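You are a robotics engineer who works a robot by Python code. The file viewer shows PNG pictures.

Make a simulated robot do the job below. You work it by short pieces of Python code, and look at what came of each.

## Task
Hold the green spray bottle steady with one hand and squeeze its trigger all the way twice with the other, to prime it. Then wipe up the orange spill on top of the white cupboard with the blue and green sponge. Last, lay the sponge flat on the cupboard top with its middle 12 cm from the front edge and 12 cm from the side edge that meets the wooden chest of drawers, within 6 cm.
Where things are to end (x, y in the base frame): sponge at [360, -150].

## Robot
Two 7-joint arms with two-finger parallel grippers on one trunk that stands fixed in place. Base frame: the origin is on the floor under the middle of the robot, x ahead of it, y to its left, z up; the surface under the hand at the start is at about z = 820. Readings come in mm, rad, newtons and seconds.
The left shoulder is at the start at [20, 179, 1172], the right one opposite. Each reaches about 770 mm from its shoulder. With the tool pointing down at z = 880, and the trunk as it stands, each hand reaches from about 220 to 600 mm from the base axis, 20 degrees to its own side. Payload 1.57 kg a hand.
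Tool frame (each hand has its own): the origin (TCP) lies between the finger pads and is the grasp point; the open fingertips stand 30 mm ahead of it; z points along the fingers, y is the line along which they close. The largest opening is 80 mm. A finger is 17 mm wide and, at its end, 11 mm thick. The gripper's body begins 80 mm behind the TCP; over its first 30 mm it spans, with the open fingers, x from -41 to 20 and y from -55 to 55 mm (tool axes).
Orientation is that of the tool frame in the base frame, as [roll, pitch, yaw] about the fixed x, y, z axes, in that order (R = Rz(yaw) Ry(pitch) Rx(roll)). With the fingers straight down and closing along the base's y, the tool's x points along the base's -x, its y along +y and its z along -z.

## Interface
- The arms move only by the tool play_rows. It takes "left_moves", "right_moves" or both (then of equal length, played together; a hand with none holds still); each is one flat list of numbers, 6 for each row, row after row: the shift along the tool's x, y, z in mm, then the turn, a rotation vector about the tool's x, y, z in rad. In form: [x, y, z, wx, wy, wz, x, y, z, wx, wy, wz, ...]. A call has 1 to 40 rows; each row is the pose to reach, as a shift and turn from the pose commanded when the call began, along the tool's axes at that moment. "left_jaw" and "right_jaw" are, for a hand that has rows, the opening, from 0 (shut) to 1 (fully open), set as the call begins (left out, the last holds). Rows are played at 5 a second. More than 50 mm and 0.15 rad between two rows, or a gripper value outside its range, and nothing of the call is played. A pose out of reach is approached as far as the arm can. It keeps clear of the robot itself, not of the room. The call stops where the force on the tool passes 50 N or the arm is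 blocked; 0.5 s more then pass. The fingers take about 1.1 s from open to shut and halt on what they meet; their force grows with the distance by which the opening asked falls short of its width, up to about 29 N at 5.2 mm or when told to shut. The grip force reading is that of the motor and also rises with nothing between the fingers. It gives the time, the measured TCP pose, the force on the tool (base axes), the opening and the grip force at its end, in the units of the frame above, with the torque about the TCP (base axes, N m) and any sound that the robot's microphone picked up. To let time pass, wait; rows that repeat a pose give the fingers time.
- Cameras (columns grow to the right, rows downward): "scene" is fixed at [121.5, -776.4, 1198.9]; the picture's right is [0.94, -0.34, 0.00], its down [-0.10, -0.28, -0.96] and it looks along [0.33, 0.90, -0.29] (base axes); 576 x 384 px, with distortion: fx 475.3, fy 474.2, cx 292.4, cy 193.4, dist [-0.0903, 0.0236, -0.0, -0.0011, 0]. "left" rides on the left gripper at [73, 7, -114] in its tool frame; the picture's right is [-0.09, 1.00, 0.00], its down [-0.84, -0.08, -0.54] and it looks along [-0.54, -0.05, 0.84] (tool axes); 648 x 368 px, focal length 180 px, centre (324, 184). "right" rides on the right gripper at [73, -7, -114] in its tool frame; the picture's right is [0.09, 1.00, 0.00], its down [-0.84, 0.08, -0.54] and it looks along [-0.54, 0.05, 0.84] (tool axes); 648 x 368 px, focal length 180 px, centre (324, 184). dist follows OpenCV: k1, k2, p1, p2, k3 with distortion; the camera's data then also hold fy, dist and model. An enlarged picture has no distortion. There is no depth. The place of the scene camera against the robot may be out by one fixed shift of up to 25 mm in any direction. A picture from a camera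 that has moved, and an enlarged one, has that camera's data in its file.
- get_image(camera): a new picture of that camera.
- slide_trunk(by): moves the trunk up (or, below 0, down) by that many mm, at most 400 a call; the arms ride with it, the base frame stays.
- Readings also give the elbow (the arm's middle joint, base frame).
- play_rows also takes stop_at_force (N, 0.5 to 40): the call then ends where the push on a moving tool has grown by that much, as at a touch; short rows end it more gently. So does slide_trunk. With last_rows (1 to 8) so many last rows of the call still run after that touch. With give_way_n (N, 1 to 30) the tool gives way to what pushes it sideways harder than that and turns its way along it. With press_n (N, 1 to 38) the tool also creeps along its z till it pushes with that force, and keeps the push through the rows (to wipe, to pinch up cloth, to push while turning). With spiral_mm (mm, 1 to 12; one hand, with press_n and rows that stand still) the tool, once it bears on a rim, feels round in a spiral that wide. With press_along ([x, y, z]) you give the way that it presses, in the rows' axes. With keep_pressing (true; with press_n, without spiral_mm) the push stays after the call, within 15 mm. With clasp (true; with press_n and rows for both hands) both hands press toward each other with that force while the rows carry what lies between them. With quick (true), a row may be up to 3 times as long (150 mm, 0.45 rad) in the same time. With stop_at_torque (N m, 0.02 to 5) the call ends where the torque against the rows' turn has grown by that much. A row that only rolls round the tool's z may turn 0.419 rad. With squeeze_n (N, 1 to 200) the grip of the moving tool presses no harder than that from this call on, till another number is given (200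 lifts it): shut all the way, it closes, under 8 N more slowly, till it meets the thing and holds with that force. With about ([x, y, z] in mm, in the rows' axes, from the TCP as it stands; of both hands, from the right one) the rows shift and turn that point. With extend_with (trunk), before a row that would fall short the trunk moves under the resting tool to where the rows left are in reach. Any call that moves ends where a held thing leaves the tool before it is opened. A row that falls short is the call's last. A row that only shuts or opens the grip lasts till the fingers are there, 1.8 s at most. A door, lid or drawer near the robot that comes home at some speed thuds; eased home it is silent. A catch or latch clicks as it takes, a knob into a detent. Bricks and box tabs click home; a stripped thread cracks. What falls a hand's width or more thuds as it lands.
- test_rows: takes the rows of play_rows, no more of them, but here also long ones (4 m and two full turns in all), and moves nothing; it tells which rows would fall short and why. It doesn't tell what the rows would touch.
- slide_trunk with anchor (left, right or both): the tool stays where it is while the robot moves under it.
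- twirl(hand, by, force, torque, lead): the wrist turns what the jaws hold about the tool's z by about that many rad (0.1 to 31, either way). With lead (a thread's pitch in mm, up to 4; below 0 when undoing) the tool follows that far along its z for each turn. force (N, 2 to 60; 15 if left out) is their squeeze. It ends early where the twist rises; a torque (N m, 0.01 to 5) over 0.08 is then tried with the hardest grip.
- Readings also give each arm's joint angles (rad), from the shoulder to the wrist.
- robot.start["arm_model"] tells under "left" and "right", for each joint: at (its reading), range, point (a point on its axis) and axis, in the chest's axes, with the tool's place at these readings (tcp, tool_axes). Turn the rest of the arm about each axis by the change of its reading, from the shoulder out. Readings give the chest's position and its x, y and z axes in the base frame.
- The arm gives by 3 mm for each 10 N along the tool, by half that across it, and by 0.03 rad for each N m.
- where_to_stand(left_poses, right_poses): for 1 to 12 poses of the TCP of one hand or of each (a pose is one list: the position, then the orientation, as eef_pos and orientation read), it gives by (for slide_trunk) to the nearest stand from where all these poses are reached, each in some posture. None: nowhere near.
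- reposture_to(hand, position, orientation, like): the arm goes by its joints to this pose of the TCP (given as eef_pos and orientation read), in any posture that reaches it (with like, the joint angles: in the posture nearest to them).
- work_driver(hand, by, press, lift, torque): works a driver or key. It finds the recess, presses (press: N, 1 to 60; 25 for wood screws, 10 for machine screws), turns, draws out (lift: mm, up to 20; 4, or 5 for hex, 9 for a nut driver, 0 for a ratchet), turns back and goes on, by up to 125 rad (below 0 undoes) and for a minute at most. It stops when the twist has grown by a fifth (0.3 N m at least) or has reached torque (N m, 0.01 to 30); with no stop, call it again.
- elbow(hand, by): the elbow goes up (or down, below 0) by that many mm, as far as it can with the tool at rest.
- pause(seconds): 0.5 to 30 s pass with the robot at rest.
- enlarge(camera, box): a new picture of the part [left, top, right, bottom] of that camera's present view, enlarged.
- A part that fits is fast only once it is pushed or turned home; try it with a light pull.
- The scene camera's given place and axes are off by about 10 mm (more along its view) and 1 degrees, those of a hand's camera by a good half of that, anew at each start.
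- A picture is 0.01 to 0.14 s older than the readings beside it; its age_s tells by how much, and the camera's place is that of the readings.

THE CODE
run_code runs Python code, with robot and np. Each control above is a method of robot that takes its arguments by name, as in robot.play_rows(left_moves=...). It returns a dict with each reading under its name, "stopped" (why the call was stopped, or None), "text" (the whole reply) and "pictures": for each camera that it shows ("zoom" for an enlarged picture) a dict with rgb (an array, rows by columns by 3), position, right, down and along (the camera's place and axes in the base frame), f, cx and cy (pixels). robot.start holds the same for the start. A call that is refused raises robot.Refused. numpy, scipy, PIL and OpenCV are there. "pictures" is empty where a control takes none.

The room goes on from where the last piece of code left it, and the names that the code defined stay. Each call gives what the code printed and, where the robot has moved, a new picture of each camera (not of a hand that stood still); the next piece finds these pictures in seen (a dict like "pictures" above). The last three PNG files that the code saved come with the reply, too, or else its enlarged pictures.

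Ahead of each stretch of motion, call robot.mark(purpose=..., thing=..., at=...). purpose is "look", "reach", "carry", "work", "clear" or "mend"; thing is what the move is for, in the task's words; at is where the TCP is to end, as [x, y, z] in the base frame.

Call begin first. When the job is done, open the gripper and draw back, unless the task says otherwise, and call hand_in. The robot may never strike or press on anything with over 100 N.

Request:
begin()

```text
The code runs in /workdir/runs/start0.
clock: 0.0
left_eef_pos: [449.6, 226.9, 1146.1]
left_orientation: [-3.14, -0.001, -3.141]
left_contact_force: [0.8, 0.3, -0.2]
left_moment: [0.01, -0.02, 0.01]
left_width: 80.1
left_gripper_force: 0.2
left_joint angles: [1.834, 0.738, -1.339, 1.356, 1.688, -2.011, 0.668]
left_elbow: [246.7, 356.1, 1240.3]
right_eef_pos: [429.4, -172.4, 1142.0]
right_orientation: [-3.141, 0.0, -3.141]
right_contact_force: [0.4, 1.1, -0.5]
right_moment: [-0.02, 0.01, 0.0]
right_width: 80.5
right_gripper_force: 0.0
right_joint angles: [1.792, 0.681, -1.276, 1.508, -1.41, 2.011, -2.251]
right_elbow: [255.7, -341.7, 1235.1]
trunk travel left (down, up): [-225.0, 345.0]
chest position: [0.7, 0.6, 1172.8]
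chest axes: [[1.0, -0.0002, 0.0], [0.0002, 1.0, 0.0], [0.0, 0.0, 1.0]]
at 0 s; pictures: scene, right, left
```

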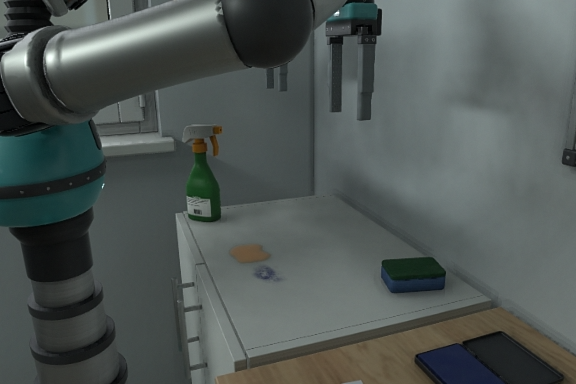

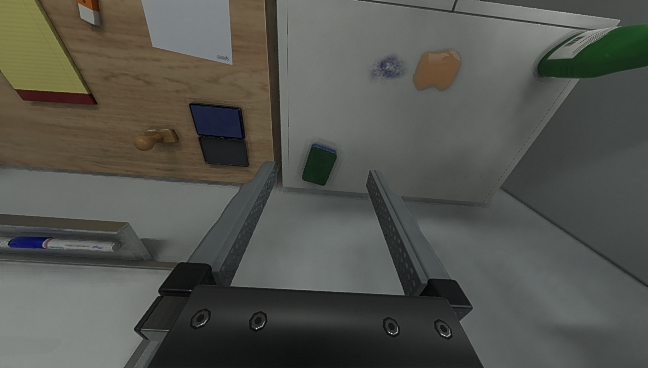

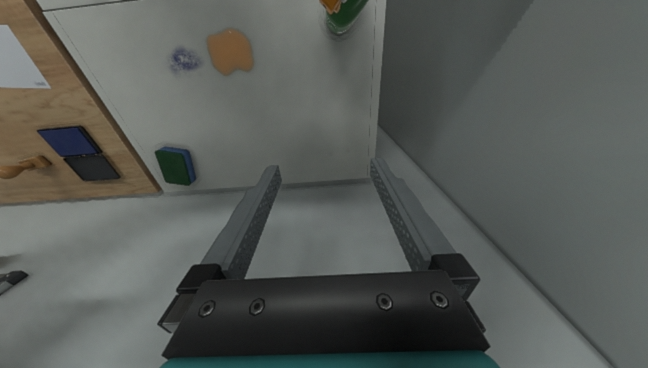

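```python
import pprint
s=robot.start
print(s.keys())
pprint.pprint(s['arm_model'])
for k,p in s['pictures'].items():
    print(k,{a:(b if a!='rgb' else b.shape) for a,b in p.items()})
from PIL import Image
z=robot.enlarge(camera='scene',box=[160,115,260,235])
print({a:(b if a!='rgb' else b.shape) for a,b in z['pictures']['zoom'].items()})
Z1=z['pictures']['zoom']
Z2=robot.enlarge(camera='scene',box=[160,180,500,384])['pictures']['zoom']
Z3=robot.enlarge(camera='left',box=[280,0,400,70])['pictures']['zoom']
```

```text
dict_keys(['stopped', 'text', 'clock', 'left_eef_pos', 'left_orientation', 'left_contact_force', 'left_moment', 'left_width', 'left_gripper_force', 'left_joint angles', 'left_elbow', 'right_eef_pos', 'right_orientation', 'right_contact_force', 'right_moment', 'right_width', 'right_gripper_force', 'right_joint angles', 'right_elbow', 'trunk travel left (down, up)', 'chest position', 'chest axes', 'pictures', 'arm_model'])
{'left': {'at': [1.83486,
                 0.73758,
                 -1.33867,
                 1.35577,
                 1.68738,
                 -2.0101,
                 0.66776],
          'axis': [[0.0, -1.0, 0.0],
                   [-0.2609, 0.0, 0.9654],
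                   [-0.7145, -0.6725, -0.1931],
                   [0.4033, -0.1703, -0.8991],
                   [-0.711, 0.5602, -0.4251],
                   [-0.619, -0.7854, 0.0004],
                   [0.0004, 0.0002, 1.0]],
          'point': [[20.0, 113.2, 0.0],
                    [20.0, 179.2, 0.0],
                    [82.4, 238.0, 16.9],
                    [244.2, 354.7, 67.4],
                    [321.7, 329.4, 106.9],
                    [451.7, 227.0, 184.6],
                    [451.6, 227.0, 129.6]],
          'range': [[-1.15192, 2.96706],
                    [-0.40143, 2.56563],
                    [-2.56563, 2.56563],
                    [0.03491, 2.51327],
                    [-2.86234, 2.86234],
                    [-2.00713, 2.00713],
                    [-3.00197, 3.00197]],
          'slides': [False, False, False, False, False, False, False],
          'tcp': [451.6, 227.0, -25.4],
          'tool_axes': [[-1.0, -0.0003, 0.0004],
                        [-0.0003, 1.0, -0.0002],
                        [-0.0004, -0.0002, -1.0]]},
 'right': {'at': [1.79193,
                  0.68085,
                  -1.27653,
                  1.50831,
                  -1.41075,
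                  2.00992,
                  -2.25182],
           'axis': [[0.0, -1.0, 0.0],
                    [0.2194, 0.0, -0.9756],
                    [0.7581, -0.6295, 0.1705],
                    [-0.3881, -0.2253, 0.8937],
                    [0.5704, 0.7029, 0.4249],
                    [-0.7765, 0.6301, 0.0001],
                    [-0.0002, -0.0002, -1.0]],
           'point': [[20.0, -113.2, 0.0],
                     [20.0, -179.2, 0.0],
                     [86.2, -234.2, 14.9],
                     [255.6, -341.5, 61.4],
                     [325.1, -300.1, 102.0],
                     [429.4, -171.6, 179.7],
                     [429.4, -171.7, 124.7]],
           'range': [[-1.15192, 2.96706],
                     [-0.40143, 2.56563],
                     [-2.56563, 2.56563],
                     [0.03491, 2.51327],
                     [-2.86234, 2.86234],
                     [-2.00713, 2.00713],
                     [-3.00197, 3.00197]],
           'slides': [False, False, False, False, False, False, False],
           'tcp': [429.4, -171.7, -30.3],
           'tool_axes': [[-1.0, 0.0006, 0.0002],
                         [0.0006, 1.0, -0.0002],
                         [-0.0002, -0.0002, -1.0]]}}
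scene {'position': array([ 121.5, -776.4, 1198.9]), 'right': array([ 0.9389, -0.3442,  0.    ]), 'down': array([-0.1009, -0.2751, -0.9561]), 'along': array([ 0.3291,  0.8977, -0.293 ]), 'f': 475.3, 'cx': 292.4, 'cy': 193.4, 'fy': 474.2, 'dist': array([-0.0903,  0.0236, -0.    , -0.0011,  0.    ]), 'model': 'radial', 'age_s': 0.046, 'rgb': (384, 576, 3)}
right {'position': array([ 356.4, -179.1, 1256.9]), 'right': array([-0.0915,  0.9958,  0.0022]), 'down': array([0.8365, 0.0757, 0.5427]), 'along': array([ 0.5402,  0.0515, -0.8399]), 'f': 180.4, 'cx': 324.0, 'cy': 184.0, 'age_s': 0.036, 'rgb': (368, 648, 3)}
left {'position': array([ 377. ,  234. , 1260.8]), 'right': array([0.0921, 0.9958, 0.0018]), 'down': array([ 0.8362, -0.0783,  0.5427]), 'along': array([ 0.5405, -0.0485, -0.8399]), 'f': 180.4, 'cx': 324.0, 'cy': 184.0, 'age_s': 0.045, 'rgb': (368, 648, 3)}
{'position': array([ 121.5, -776.4, 1198.9]), 'right': array([ 0.9389, -0.3442,  0.    ]), 'down': array([-0.1009, -0.2751, -0.9561]), 'along': array([ 0.3291,  0.8977, -0.293 ]), 'f': 1504.8, 'cx': 550.6, 'cy': 250.9, 'age_s': 0.046, 'rgb': (384, 576, 3)}
at 0 s; pictures: 002_zoom.png, 003_zoom.png, 004_zoom.png
```

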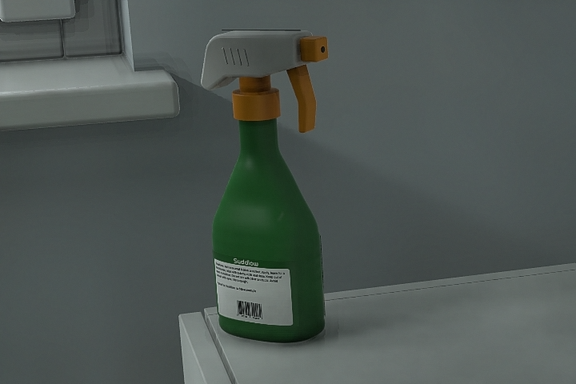

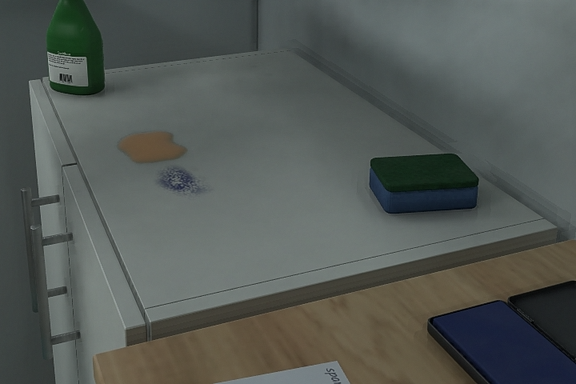

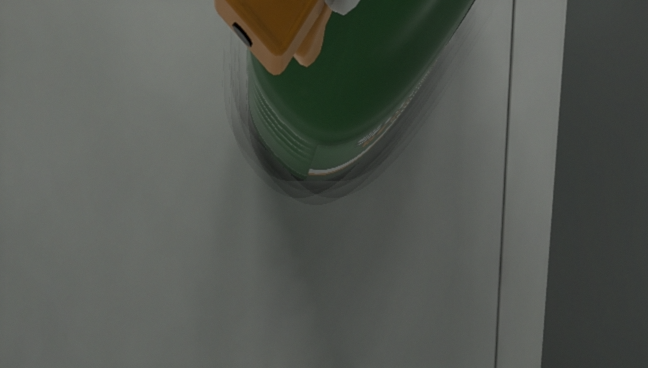

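```python
import cv2
from scipy.spatial.transform import Rotation as Rot
def ray(p,u,v):
    x=(u-p['cx'])/p['f']; y=(v-p['cy'])/p.get('fy',p['f'])
    if p.get('dist') is not None:
        K=np.array([[p['f'],0,p['cx']],[0,p['fy'],p['cy']],[0,0,1.]])
        x,y=cv2.undistortPoints(np.array([[[u,v]]],float),K,np.array(p['dist']))[0,0]
    d=np.array(p['along'])+x*np.array(p['right'])+y*np.array(p['down'])
    return np.array(p['position'],float),d/np.linalg.norm(d)
def onz(p,u,v,z):
    o,d=ray(p,u,v); return o+d*(z-o[2])/d[2]
def tri(*obs):
    A=np.zeros((3,3));b=np.zeros(3);R=[]
    for p,u,v in obs:
        o,d=ray(p,u,v);M=np.eye(3)-np.outer(d,d);A+=M;b+=M@o;R.append((o,M))
    X=np.linalg.solve(A,b)
    return X.round(1),[round(float(np.linalg.norm(M@(X-o))),1) for o,M in R]
def proj(p,X):
    d=np.array(X,float)-p['position']
    x=d@p['right']/(d@p['along']);y=d@p['down']/(d@p['along'])
    if p.get('dist') is not None:
        k1,k2,p1,p2,k3=p['dist'];r2=x*x+y*y
        f=1+k1*r2+k2*r2*r2
        x,y=x*f+2*p1*x*y+p2*(r2+2*x*x),y*f+p1*(r2+2*y*y)+2*p2*x*y
    return np.array([p['cx']+p['f']*x,p['cy']+p.get('fy',p['f'])*y])
def zoom(cam,box): return robot.enlarge(camera=cam,box=box)['pictures']['zoom']
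def save(p,name,s=2,gain=1.3):
    im=np.clip(p['rgb'].astype(float)*gain,0,255).astype(np.uint8)
    Image.fromarray(im).resize((int(im.shape[1]*s),int(im.shape[0]*s)),Image.BICUBIC).save(name)
S0=robot.start['pictures']
Z4=zoom('right',[500,0,648,110])
Z5=zoom('scene',[175,115,235,170])
Z6=zoom('right',[260,0,520,210])
save(Z4,'a.png');save(Z5,'b.png');save(Z6,'c.png')
```

```text
at 0 s; pictures: a.png, b.png, c.png
```

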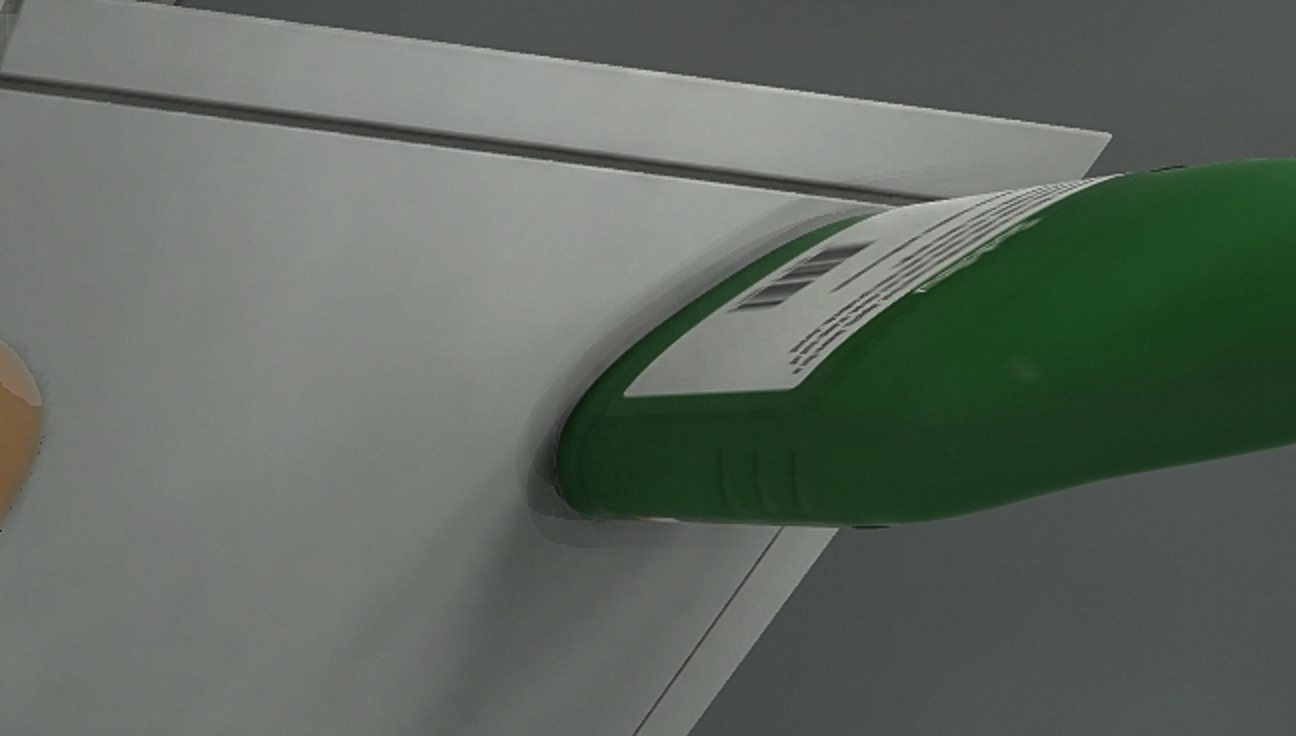

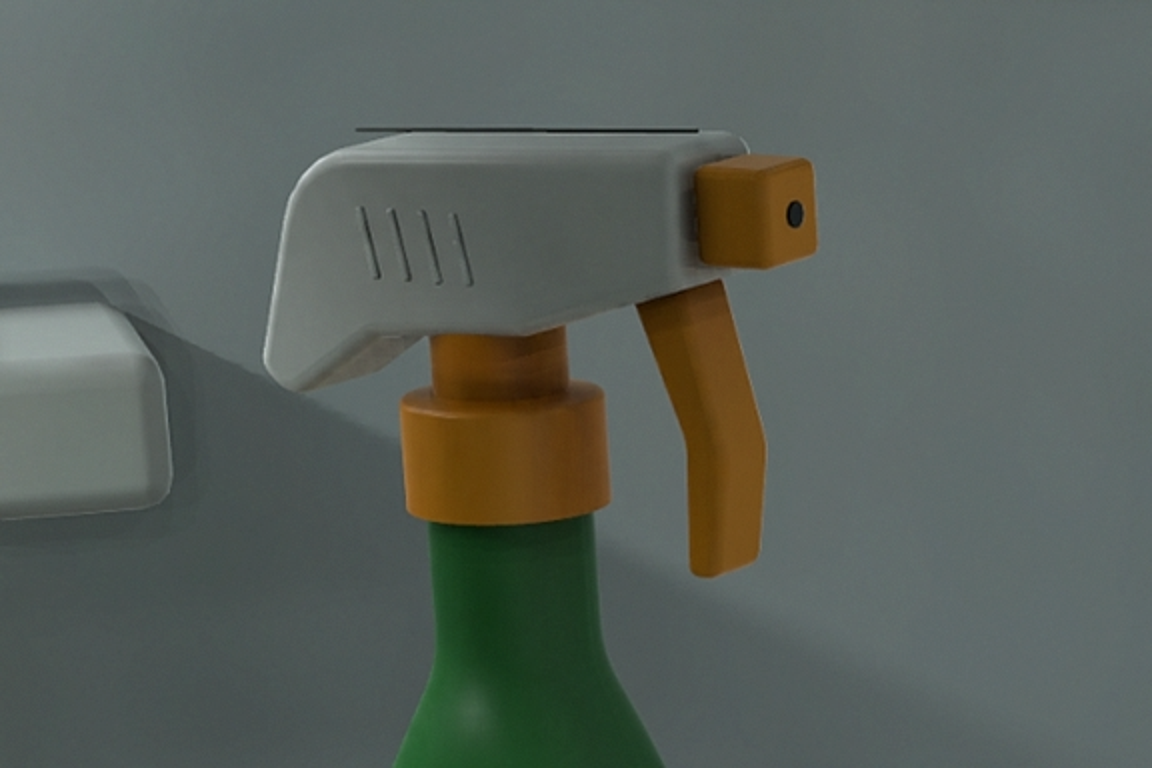

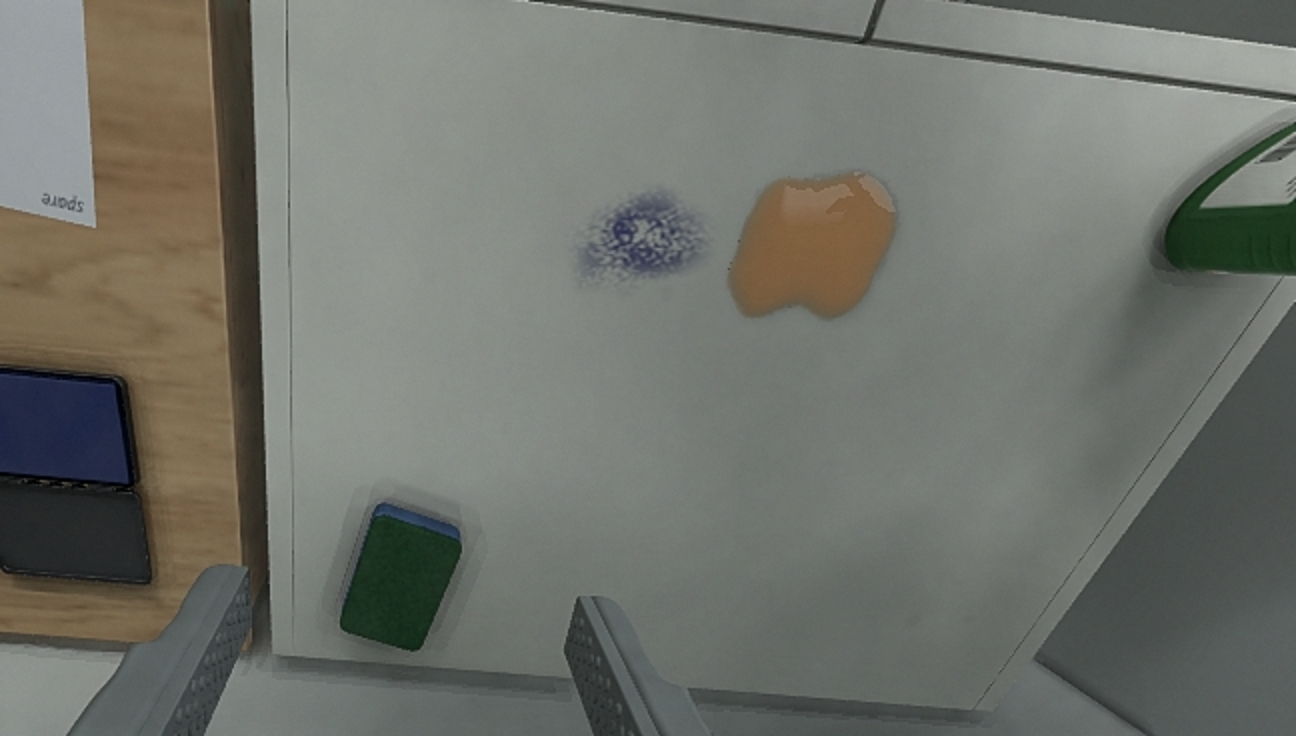

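```python
Z7=zoom('left',[120,0,400,210]); save(Z7,'a.png'); save(Z2,'b.png'); save(Z1,'c.png')
for Z in (Z3,Z4,Z5,Z6,Z7): print(Z['f'],Z['cx'],Z['cy'],Z['along'])
```

```text
948.2 239.9 967.3 [ 0.5405 -0.0485 -0.8399]
603.4 -435.9 615.6 [ 0.5402  0.0515 -0.8399]
3276.1 893.5 545.7 [ 0.3291  0.8977 -0.293 ]
316.1 208.3 322.4 [ 0.5402  0.0515 -0.8399]
316.1 436.2 322.4 [ 0.5405 -0.0485 -0.8399]
at 0 s; pictures: a.png, b.png, c.png
```

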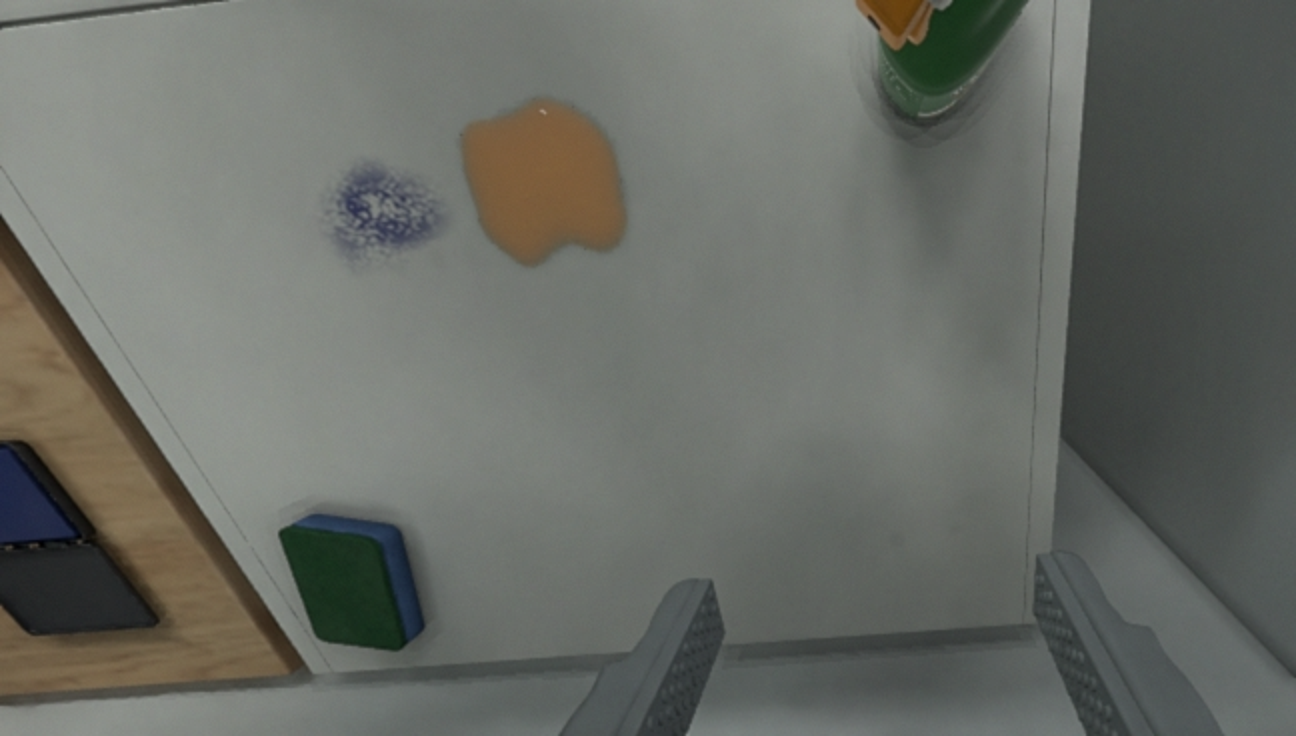

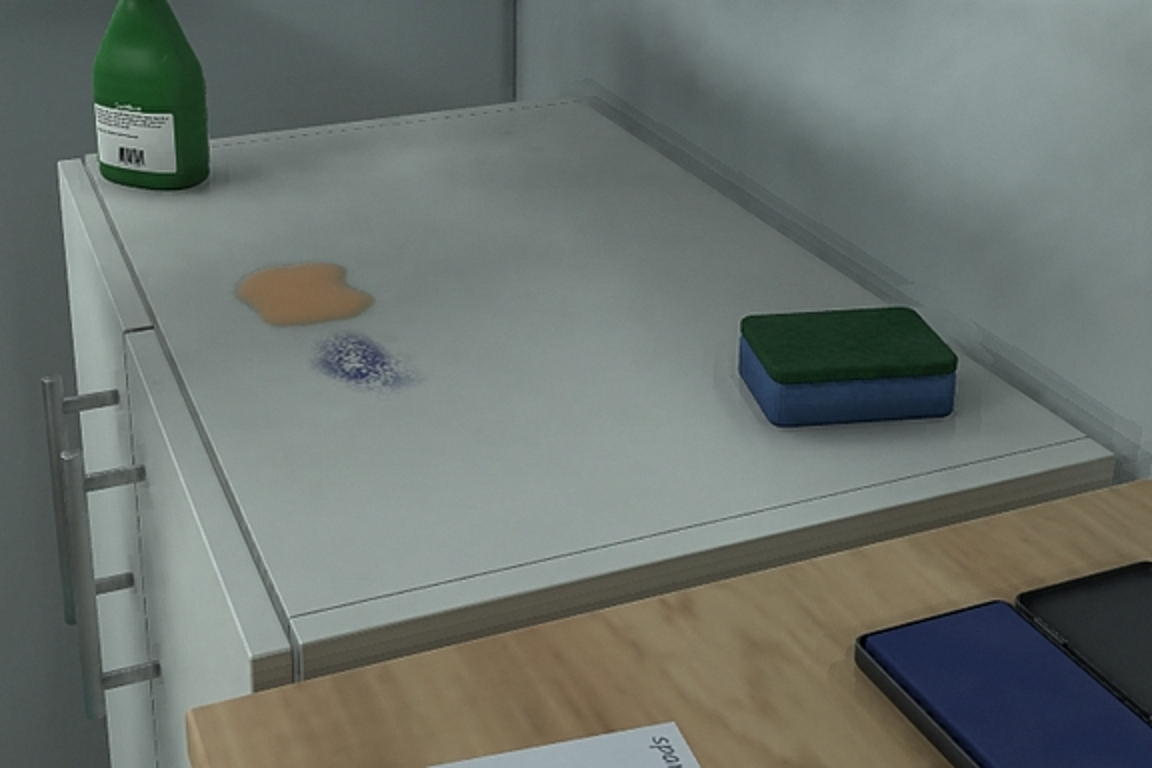

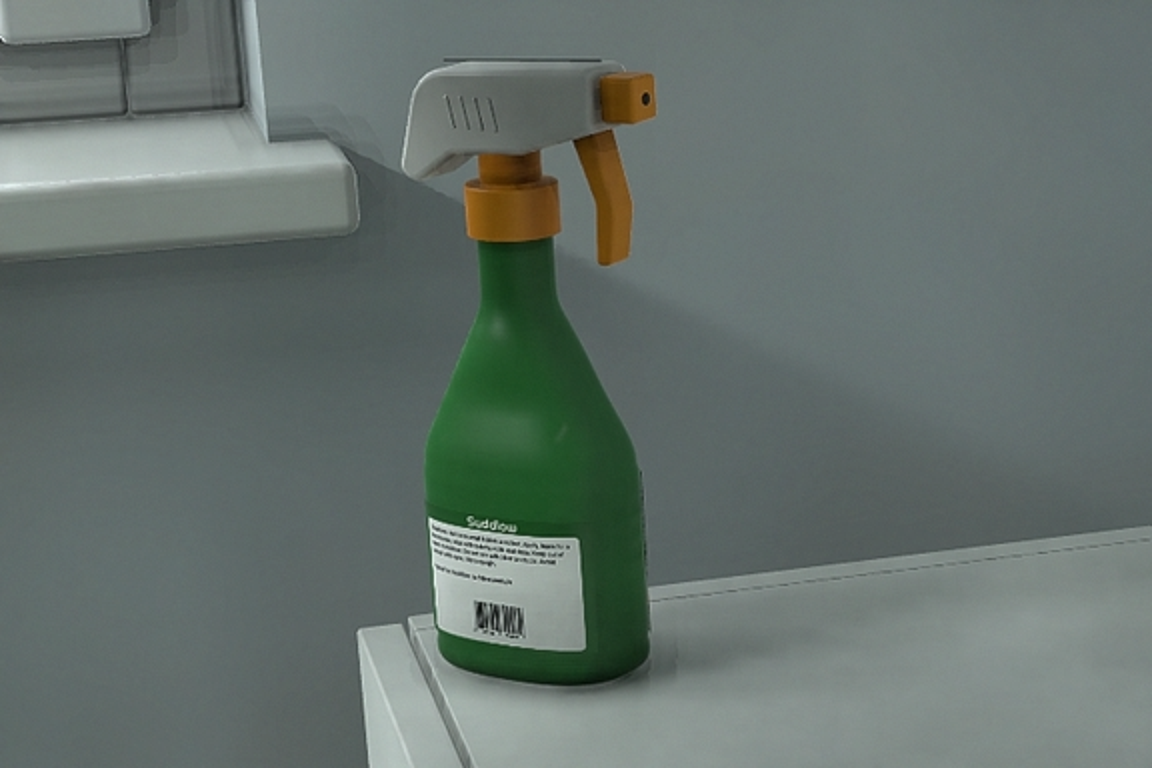

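```python
h=lambda p,u,v:(p,u/2,v/2)
pts={'br':[h(Z6,273,655),h(Z7,314,673),h(Z2,1113,455)],
'brs':[h(Z6,294,656),h(Z7,332,672),h(Z2,1087,436)],
'bls':[h(Z6,975,709),h(Z7,1025,623),h(Z2,586,100)],
'ink':[h(Z6,645,235),h(Z7,376,206),h(Z2,354,357)],
'notch':[h(Z6,803,305),h(Z7,570,243),h(Z2,348,283)],
}
for k,o in pts.items():
    print(k,tri(*o[:2]),tri(*o),[onz(*a,820).round(1) for a in o])
print('nozzle',tri(h(Z5,795,214),(Z3,241,35)))
print('doorgap',tri(h(Z6,866,42),h(Z2,152,327)))
print('door corner',tri(h(Z4,1111,134),h(Z1,358,629)))
print('label corner bot',tri(h(Z4,624,396),h(Z1,586,651)),'top',tri(h(Z4,793,388),h(Z1,579,537)))
print('front right', onz(*h(Z2,301,641),820), onz(*h(Z2,252,657),820))
```

```text
br (array([ 649. , -268.4,  823.6]), [5.5, 5.5]) (array([ 647.8, -268.1,  821.8]), [7.5, 3.6, 4.1]) [array([ 658.2, -270.2,  820. ]), array([ 644.8, -268.4,  820. ]), array([ 643.8, -268.2,  820. ])]
brs (array([ 648.4, -251.3,  824.4]), [5.1, 5.1]) (array([ 647.3, -251. ,  822.8]), [7.0, 3.3, 3.8]) [array([ 657.6, -252.9,  820. ]), array([ 645.2, -252.6,  820. ]), array([ 645. , -249.6,  820. ])]
bls (array([649.7, 332.1, 829. ]), [3.5, 3.5]) (array([653. , 335.3, 821.9]), [5.6, 2.9, 2.9]) [array([660.2, 344.8, 820. ]), array([651.2, 333.9, 820. ]), array([651. , 332.1, 820. ])]
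ink (array([340. , -46.3, 821.1]), [3.5, 3.5]) (array([339.2, -46.3, 819.9]), [4.3, 2.8, 1.6]) [array([343.5, -46.2, 820. ]), array([336.4, -46.9, 820. ]), array([337.3, -47.1, 820. ])]
notch (array([366.9,  58.6, 823.5]), [2.8, 2.8]) (array([366.4,  58.4, 817.4]), [4.5, 3.1, 2.6]) [array([369.8,  60.3, 820. ]), array([364. ,  57.4, 820. ]), array([362.3,  47.1, 820. ])]
nozzle (array([ 328.7,  239.2, 1028.9]), [0.8, 0.8])
doorgap (array([247.8,  49.2, 808.5]), [2.1, 2.1])
door corner (array([230.9, 370. , 805.5]), [0.4, 0.4])
label corner bot (array([301.7, 261.4, 824. ]), [0.4, 0.4]) top (array([301.3, 260.1, 868.1]), [0.6, 0.6])
front right [ 247.26961612 -272.12439915  820.        ] [ 227.22272099 -275.12783308  820.        ]
at 0 s; pictures: none, as the robot has not moved
```

```python
Z8=zoom('left',[305,0,375,40]); save(Z8,'a.png',gain=1.6)
save(S0['scene'],'b.png',gain=1.6)
save(S0['left'],'c.png',gain=1.6)
print('floor corner',tri(h(Z6,1035,660),h(Z7,1062,440)))
```

```text
floor corner (array([544.9, 337.8, 842.6]), [45.4, 45.4])
at 0 s; pictures: a.png, b.png, c.png
```

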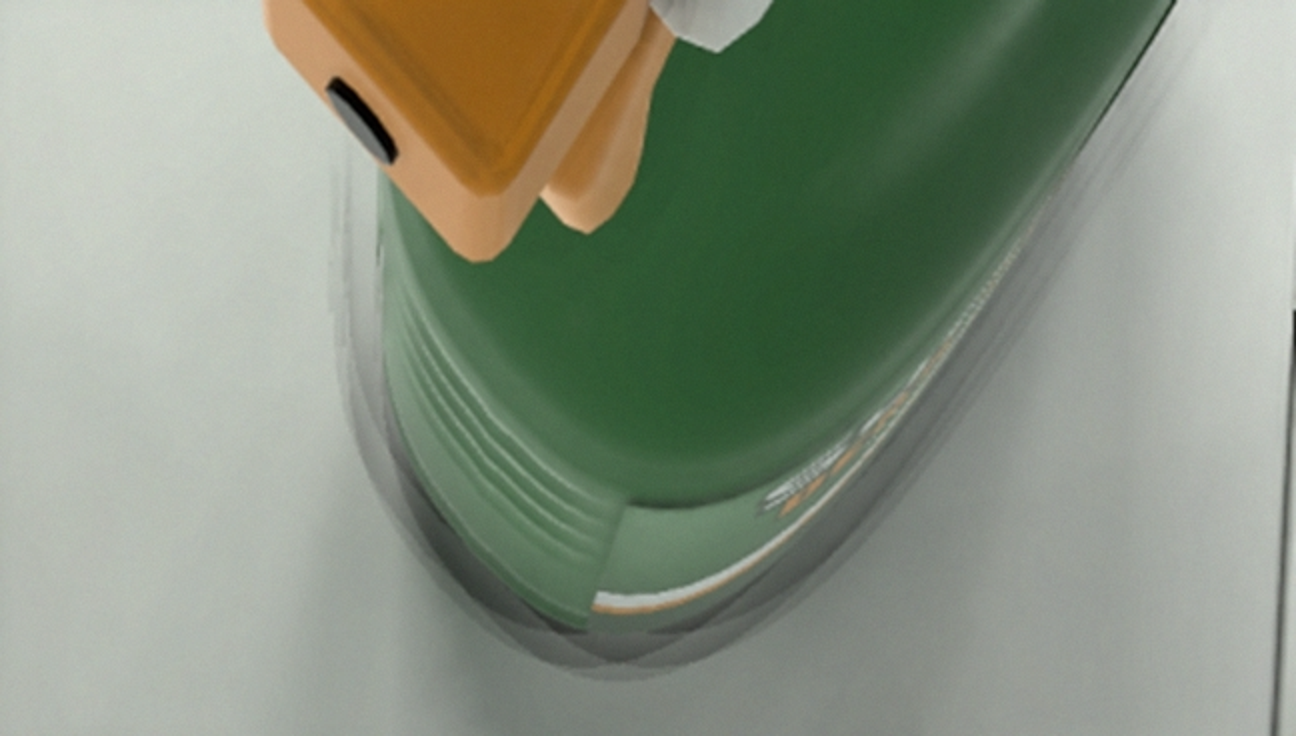

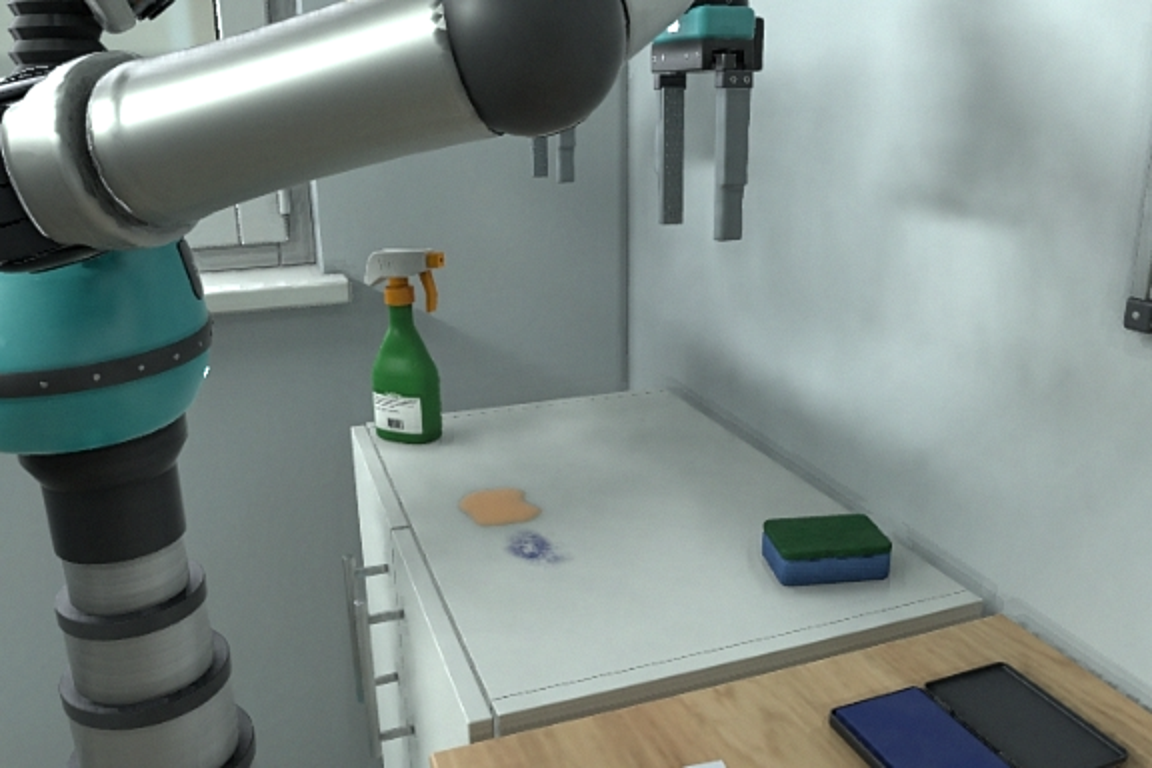

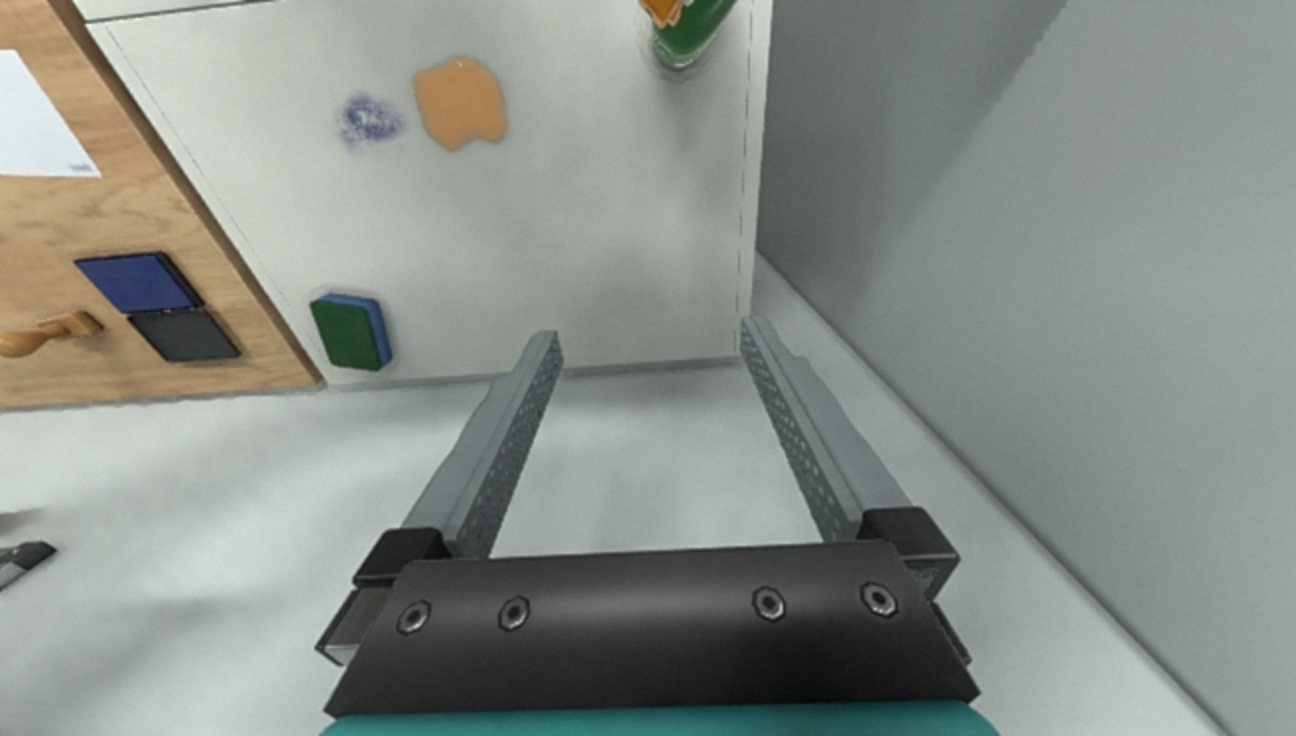

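```python
def az(p,u,v):
    o,d=ray(p,u,v); return o[:2],d[:2]/np.linalg.norm(d[:2])
def tri2(*obs):
    A=np.zeros((2,2));b=np.zeros(2)
    for ob in obs:
        o,d=az(*ob);M=np.eye(2)-np.outer(d,d);A+=M;b+=M@o
    return np.linalg.solve(A,b)
print('room corner',tri2(h(S0['left'],1000,498),h(S0['scene'],628,250)), tri2(h(S0['left'],1000,498),h(Z6,1035,660)))
zt=1040
a=onz(*h(Z8,498,195),zt);b=onz(*h(Z8,636,0),zt);c=onz(*h(Z8,470,195),zt);d=onz(*h(Z8,300,0),zt)
print(a,b,np.degrees(np.arctan2(*(a-b)[1::-1])),np.degrees(np.arctan2(*(c-d)[1::-1]))-90)
print('nozzle',tri(h(Z5,795,214),h(Z8,358,122)))
print('trigger tip far corner',tri(h(Z5,758,562),h(Z8,587,230)))
# bottle base outline
for (u,v) in [(880,212),(750,265),(650,335),(580,400),(558,450),(563,495),(585,515)]:
    print('R',onz(*h(Z4,u,v),822).round(1))
for (u,v) in [(385,380),(400,450),(450,535),(520,600),(580,630)]:
    print('L',onz(*h(Z8,u,v),822).round(1))
for (u,v) in [(440,655),(460,672),(520,683),(580,686),(630,676),(649,655)]:
    print('S',onz(*h(Z1,u,v),812).round(1))
```

```text
room corner [658.4656716  504.33407446] [678.33709969 523.41961371]
[ 334.92834326  245.36919662 1040.        ] [ 328.70984594  252.4004085  1040.        ] -48.510027753213855 -44.92876616102175
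nozzle (array([ 328.6,  239.2, 1028.9]), [0.8, 0.8])
trigger tip far corner (array([323.1, 254.7, 970.3]), [0.7, 0.7])
R [256.  302.2 822. ]
R [270.  275.5 822. ]
R [287.5 259.6 822. ]
R [304.  250.9 822. ]
R [316.3 253.5 822. ]
R [327.  263.6 822. ]
R [331.4 274.3 822. ]
L [305.8 244.5 822. ]
L [311.2 245.5 822. ]
L [318.2 250.  822. ]
L [323.9 256.7 822. ]
L [326.8 262.7 822. ]
S [254.8 309.9 812. ]
S [259.  288.7 812. ]
S [277.9 269.4 812. ]
S [298.  258.7 812. ]
S [317.3 262.8 812. ]
S [328.6 282.8 812. ]
at 0 s; pictures: none, as the robot has not moved
```

```python
from PIL import ImageDraw
def Rof(o): return Rot.from_euler('xyz',o).as_matrix()
def tips(st,hand):
    P=np.array(st[hand+'_eef_pos']);R=Rof(st[hand+'_orientation']);w=st[hand+'_width']/2
    return [P+R@np.array([x,sg*(w+t),30]) for sg in(-1,1) for x in(-8.5,8.5) for t in (0,11)]
def overlay(p,pts,name,s=2,gain=1.4,lines=()):
    im=np.clip(p['rgb'].astype(float)*gain,0,255).astype(np.uint8)
    im=Image.fromarray(im).resize((int(im.shape[1]*s),int(im.shape[0]*s)),Image.BICUBIC);D=ImageDraw.Draw(im)
    for X in pts:
        u,v=proj(p,X)*s;D.ellipse([u-2,v-2,u+2,v+2],fill=(255,0,0))
    for L in lines:
        D.line([tuple(proj(p,X)*s) for X in L],fill=(255,0,255),width=1)
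    im.save(name)
Z9=zoom('scene',[255,50,385,130]); overlay(Z9,tips(s,'left')+tips(s,'right'),'a.png')
Z10=zoom('left',[250,130,410,220]); overlay(Z10,tips(s,'left'),'b.png')
Z11=zoom('right',[240,130,400,220]); overlay(Z11,tips(s,'right'),'c.png')
for Z,hd in((Z9,'left'),(Z9,'right'),(Z10,'left'),(Z11,'right')):
    print(hd,[tuple((proj(Z,X)*2).round()) for X in tips(s,hd)])
```

```text
left [(np.float64(265.0), np.float64(384.0)), (np.float64(281.0), np.float64(388.0)), (np.float64(198.0), np.float64(386.0)), (np.float64(213.0), np.float64(390.0)), (np.float64(162.0), np.float64(361.0)), (np.float64(149.0), np.float64(358.0)), (np.float64(99.0), np.float64(362.0)), (np.float64(86.0), np.float64(359.0))]
right [(np.float64(1005.0), np.float64(619.0)), (np.float64(1041.0), np.float64(628.0)), (np.float64(905.0), np.float64(624.0)), (np.float64(940.0), np.float64(634.0)), (np.float64(773.0), np.float64(559.0)), (np.float64(745.0), np.float64(551.0)), (np.float64(682.0), np.float64(563.0)), (np.float64(655.0), np.float64(555.0))]
left [(np.float64(253.0), np.float64(380.0)), (np.float64(159.0), np.float64(388.0)), (np.float64(218.0), np.float64(245.0)), (np.float64(119.0), np.float64(254.0)), (np.float64(956.0), np.float64(322.0)), (np.float64(1055.0), np.float64(313.0)), (np.float64(962.0), np.float64(180.0)), (np.float64(1067.0), np.float64(171.0))]
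right [(np.float64(313.0), np.float64(325.0)), (np.float64(214.0), np.float64(317.0)), (np.float64(306.0), np.float64(184.0)), (np.float64(201.0), np.float64(175.0)), (np.float64(1019.0), np.float64(380.0)), (np.float64(1113.0), np.float64(388.0)), (np.float64(1053.0), np.float64(246.0)), (np.float64(1152.0), np.float64(255.0))]
at 0 s; pictures: a.png, b.png, c.png
```

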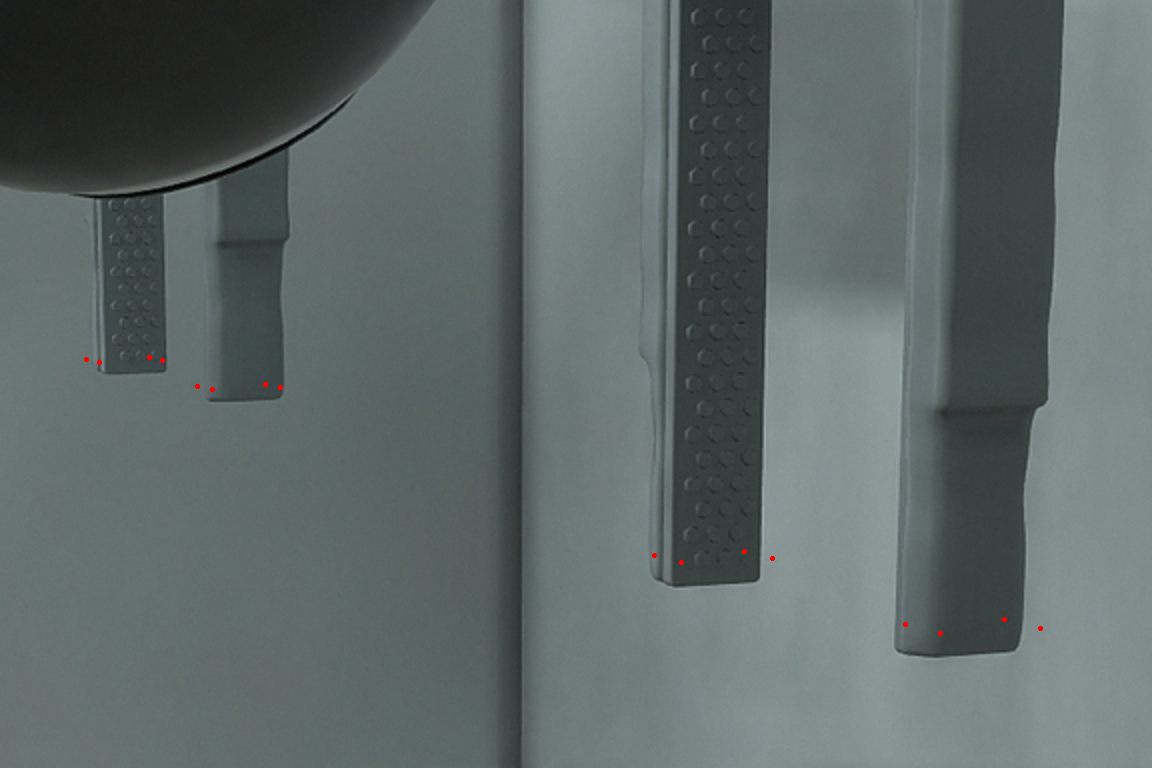

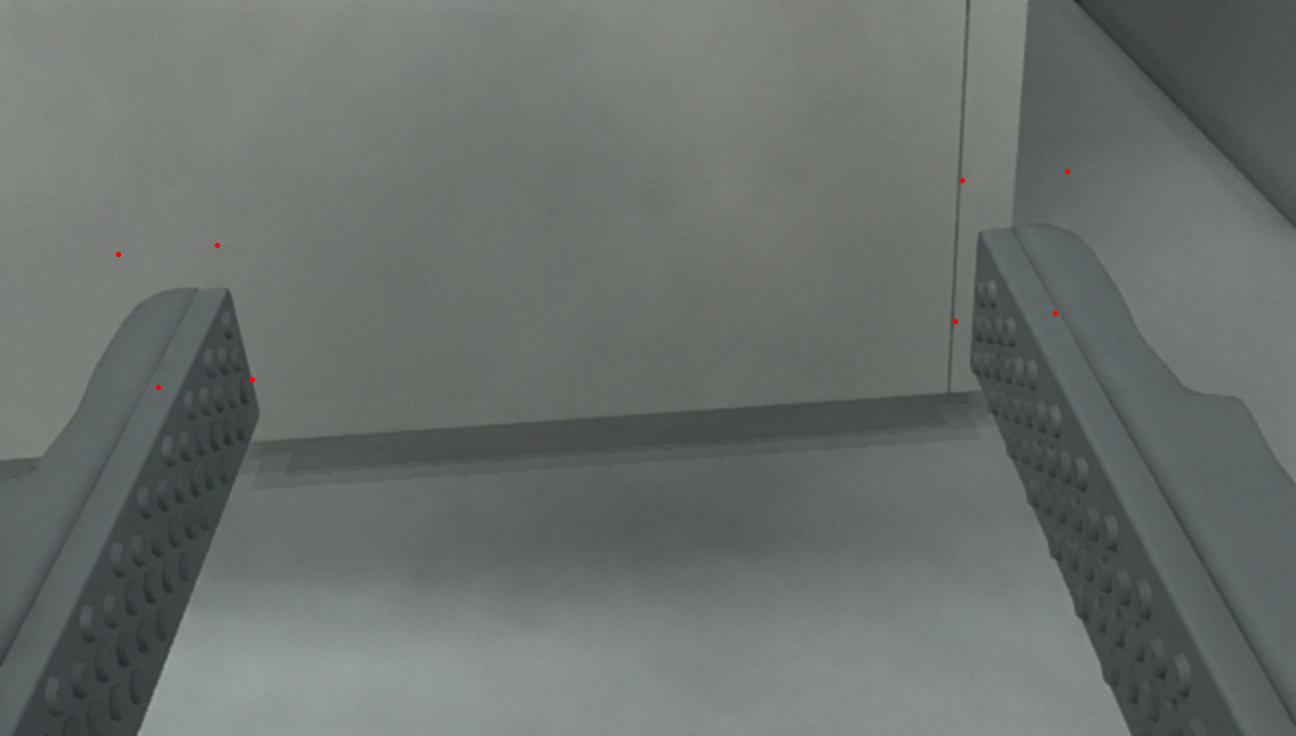

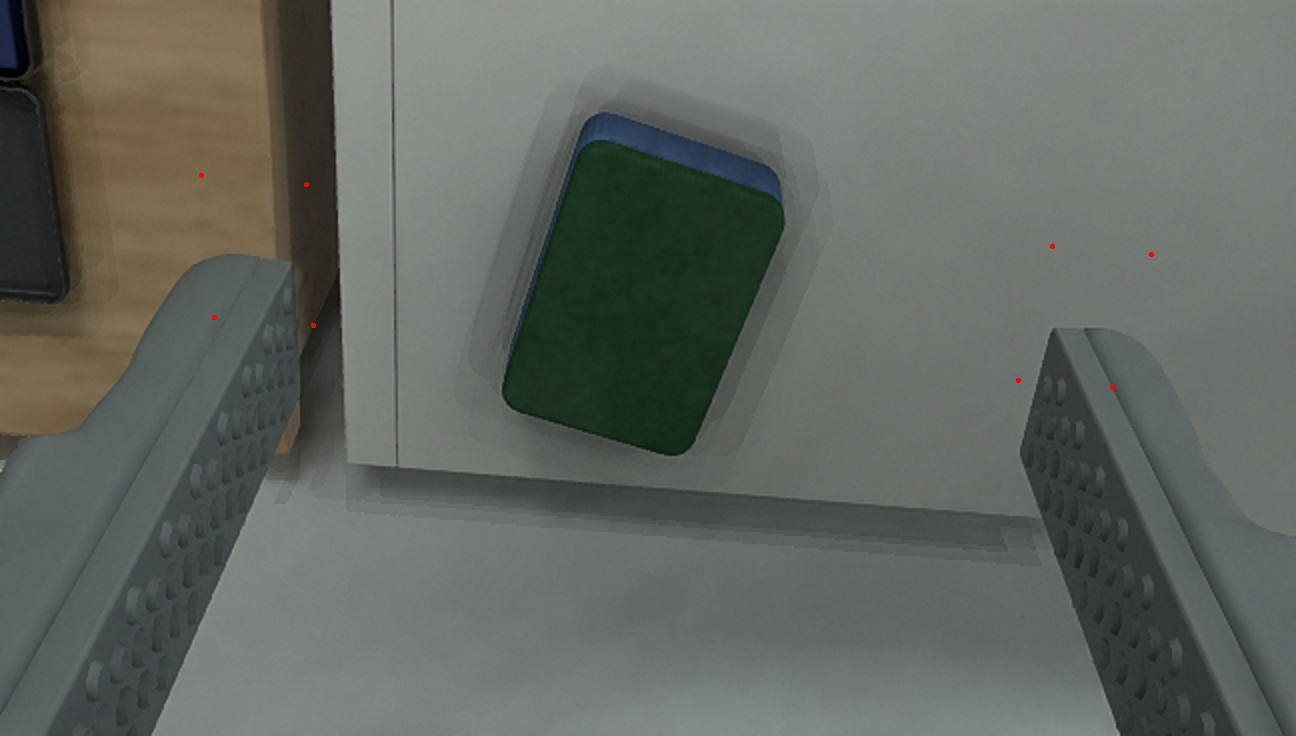

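```python
from scipy.optimize import least_squares
def corr(p,c):
    # c: shift (camera axes), rotvec (camera axes)
    q=dict(p);B=np.array([p['right'],p['down'],p['along']],float).T
    U,_,Vt=np.linalg.svd(B);B=U@Vt
    q['position']=np.array(p['position'],float)+B@c[:3]
    B2=B@Rot.from_rotvec(c[3:]).as_matrix()
    q['right'],q['down'],q['along']=B2.T
    return q
def tp(st,hand,x,sg,z=30,t=0):
    return np.array(st[hand+'_eef_pos'])+Rof(st[hand+'_orientation'])@np.array([x,sg*(st[hand+'_width']/2+t),z])
known=[('left',Z10,229,289,'left',1,-1),('left',Z10,259,414,'left',-1,-1),('left',Z10,980,231,'left',1,1),('left',Z10,972,368,'left',-1,1),
('right',Z11,292,263,'right',1,-1),('right',Z11,299,396,'right',-1,-1),('right',Z11,1054,329,'right',1,1),('right',Z11,1021,455,'right',-1,1),
('scene',Z9,759,581,'right',-1,1),('scene',Z9,673,586,'right',1,1),('scene',Z9,165,372,'left',-1,1),('scene',Z9,105,374,'left',1,1)]
known=[k+(s,) for k in known]
P={'br':([('right',Z11,348,463),('left',Z7,314,673),('scene',Z2,1113,455)],1),
'brs':([('right',Z11,398,466),('left',Z7,332,672),('scene',Z2,1087,436)],1),
'bls':([('right',Z6,975,709),('left',Z10,948,393)],1),
'ink':([('right',Z6,645,235),('left',Z7,376,206),('scene',Z2,354,357)],1),
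'notch':([('right',Z6,803,305),('left',Z7,570,243),('scene',Z2,348,283)],1),
'nozzle':([('scene',Z5,795,214),('left',Z8,358,122)],0),
'doorgap':([('right',Z6,866,42),('scene',Z2,152,327)],1),
'doorc':([('right',Z4,1111,134),('scene',Z1,358,629)],0),
'labb':([('right',Z4,624,396),('scene',Z1,586,651)],0),
'labt':([('right',Z4,793,388),('scene',Z1,579,537)],0),
}
cams=['scene','left','right']
def BA(P,known,verbose=True):
    names=list(P)
    X0=[tri(*[(p,u/2,v/2) for c,p,u,v in P[n][0]])[0] for n in names]
    def res(x):
        C={c:x[6*i:6*i+6] for i,c in enumerate(cams)};zt=x[18];hw=x[19];zl=x[20]
        r=[]
        for c in cams:
            sp=np.array([10,10,15.]) if c=='scene' else np.array([4,4,6.]); sr=0.015 if c=='scene' else 0.009
            r+=list(C[c][:3]/sp)+list(C[c][3:]/sr)
        r+=[(zt-820)/4,(hw-8)/1,(zl-30)/1]
        for c,p,u,v,hd,xs,sg,st in known:
            X=tp(st,hd,xs*hw,sg,zl);q=corr(p,C[c]);dist=(X-q['position'])@q['along']
            r+=list((proj(q,X)-[u/2,v/2])/p['f']*dist/(1.0 if c=='scene' else 0.4))
        for i,n in enumerate(names):
            X=x[21+3*i:24+3*i]
            for c,p,u,v in P[n][0]:
                q=corr(p,C[c]);r+=list((proj(q,X)-[u/2,v/2])/max(1.0,p['f']*0.002))
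            if P[n][1]: r.append((X[2]-zt)/0.7)
        return np.array(r)
    x0=np.concatenate([np.zeros(18),[820,8,30]]+X0)
    o=least_squares(res,x0,x_scale=np.concatenate([[1,1,1,.002,.002,.002]*3,np.ones(len(x0)-18)]),loss='soft_l1')
    x=o.x;C={c:x[6*i:6*i+6] for i,c in enumerate(cams)}
    if verbose:
        print('cost',o.cost,'zt,hw,zl',x[18:21].round(1))
        for c in cams: print(c,C[c][:3].round(1),np.degrees(C[c][3:]).round(2))
        for i,n in enumerate(names): print(n,x[21+3*i:24+3*i].round(1))
        print(np.abs(o.fun).max())
    return C,x
C,xx=BA(P,known)
```

```text
cost 8.880770377550268 zt,hw,zl [821.4   8.1  29.8]
scene [ 6.4 -6.5 -2.5] [-0.22 -0.45  0.36]
left [-1.1 -4.1  1.4] [ 0.26 -0.05 -0.75]
right [ 0.5 -7.2  3.2] [ 0.48  0.07 -0.33]
br [ 643.6 -267.6  821.3]
brs [ 643.2 -250.3  821.5]
bls [641.5 330.1 821.5]
ink [335.  -49.7 821.6]
notch [360.8  54.5 821.3]
nozzle [ 327.1  235.9 1033.5]
doorgap [245.   36.6 821.2]
doorc [225.3 344.7 818. ]
labb [294.5 240.2 835.9]
labt [294.8 237.4 879.3]
1.8379059628119199
at 0 s; pictures: none, as the robot has not moved
```

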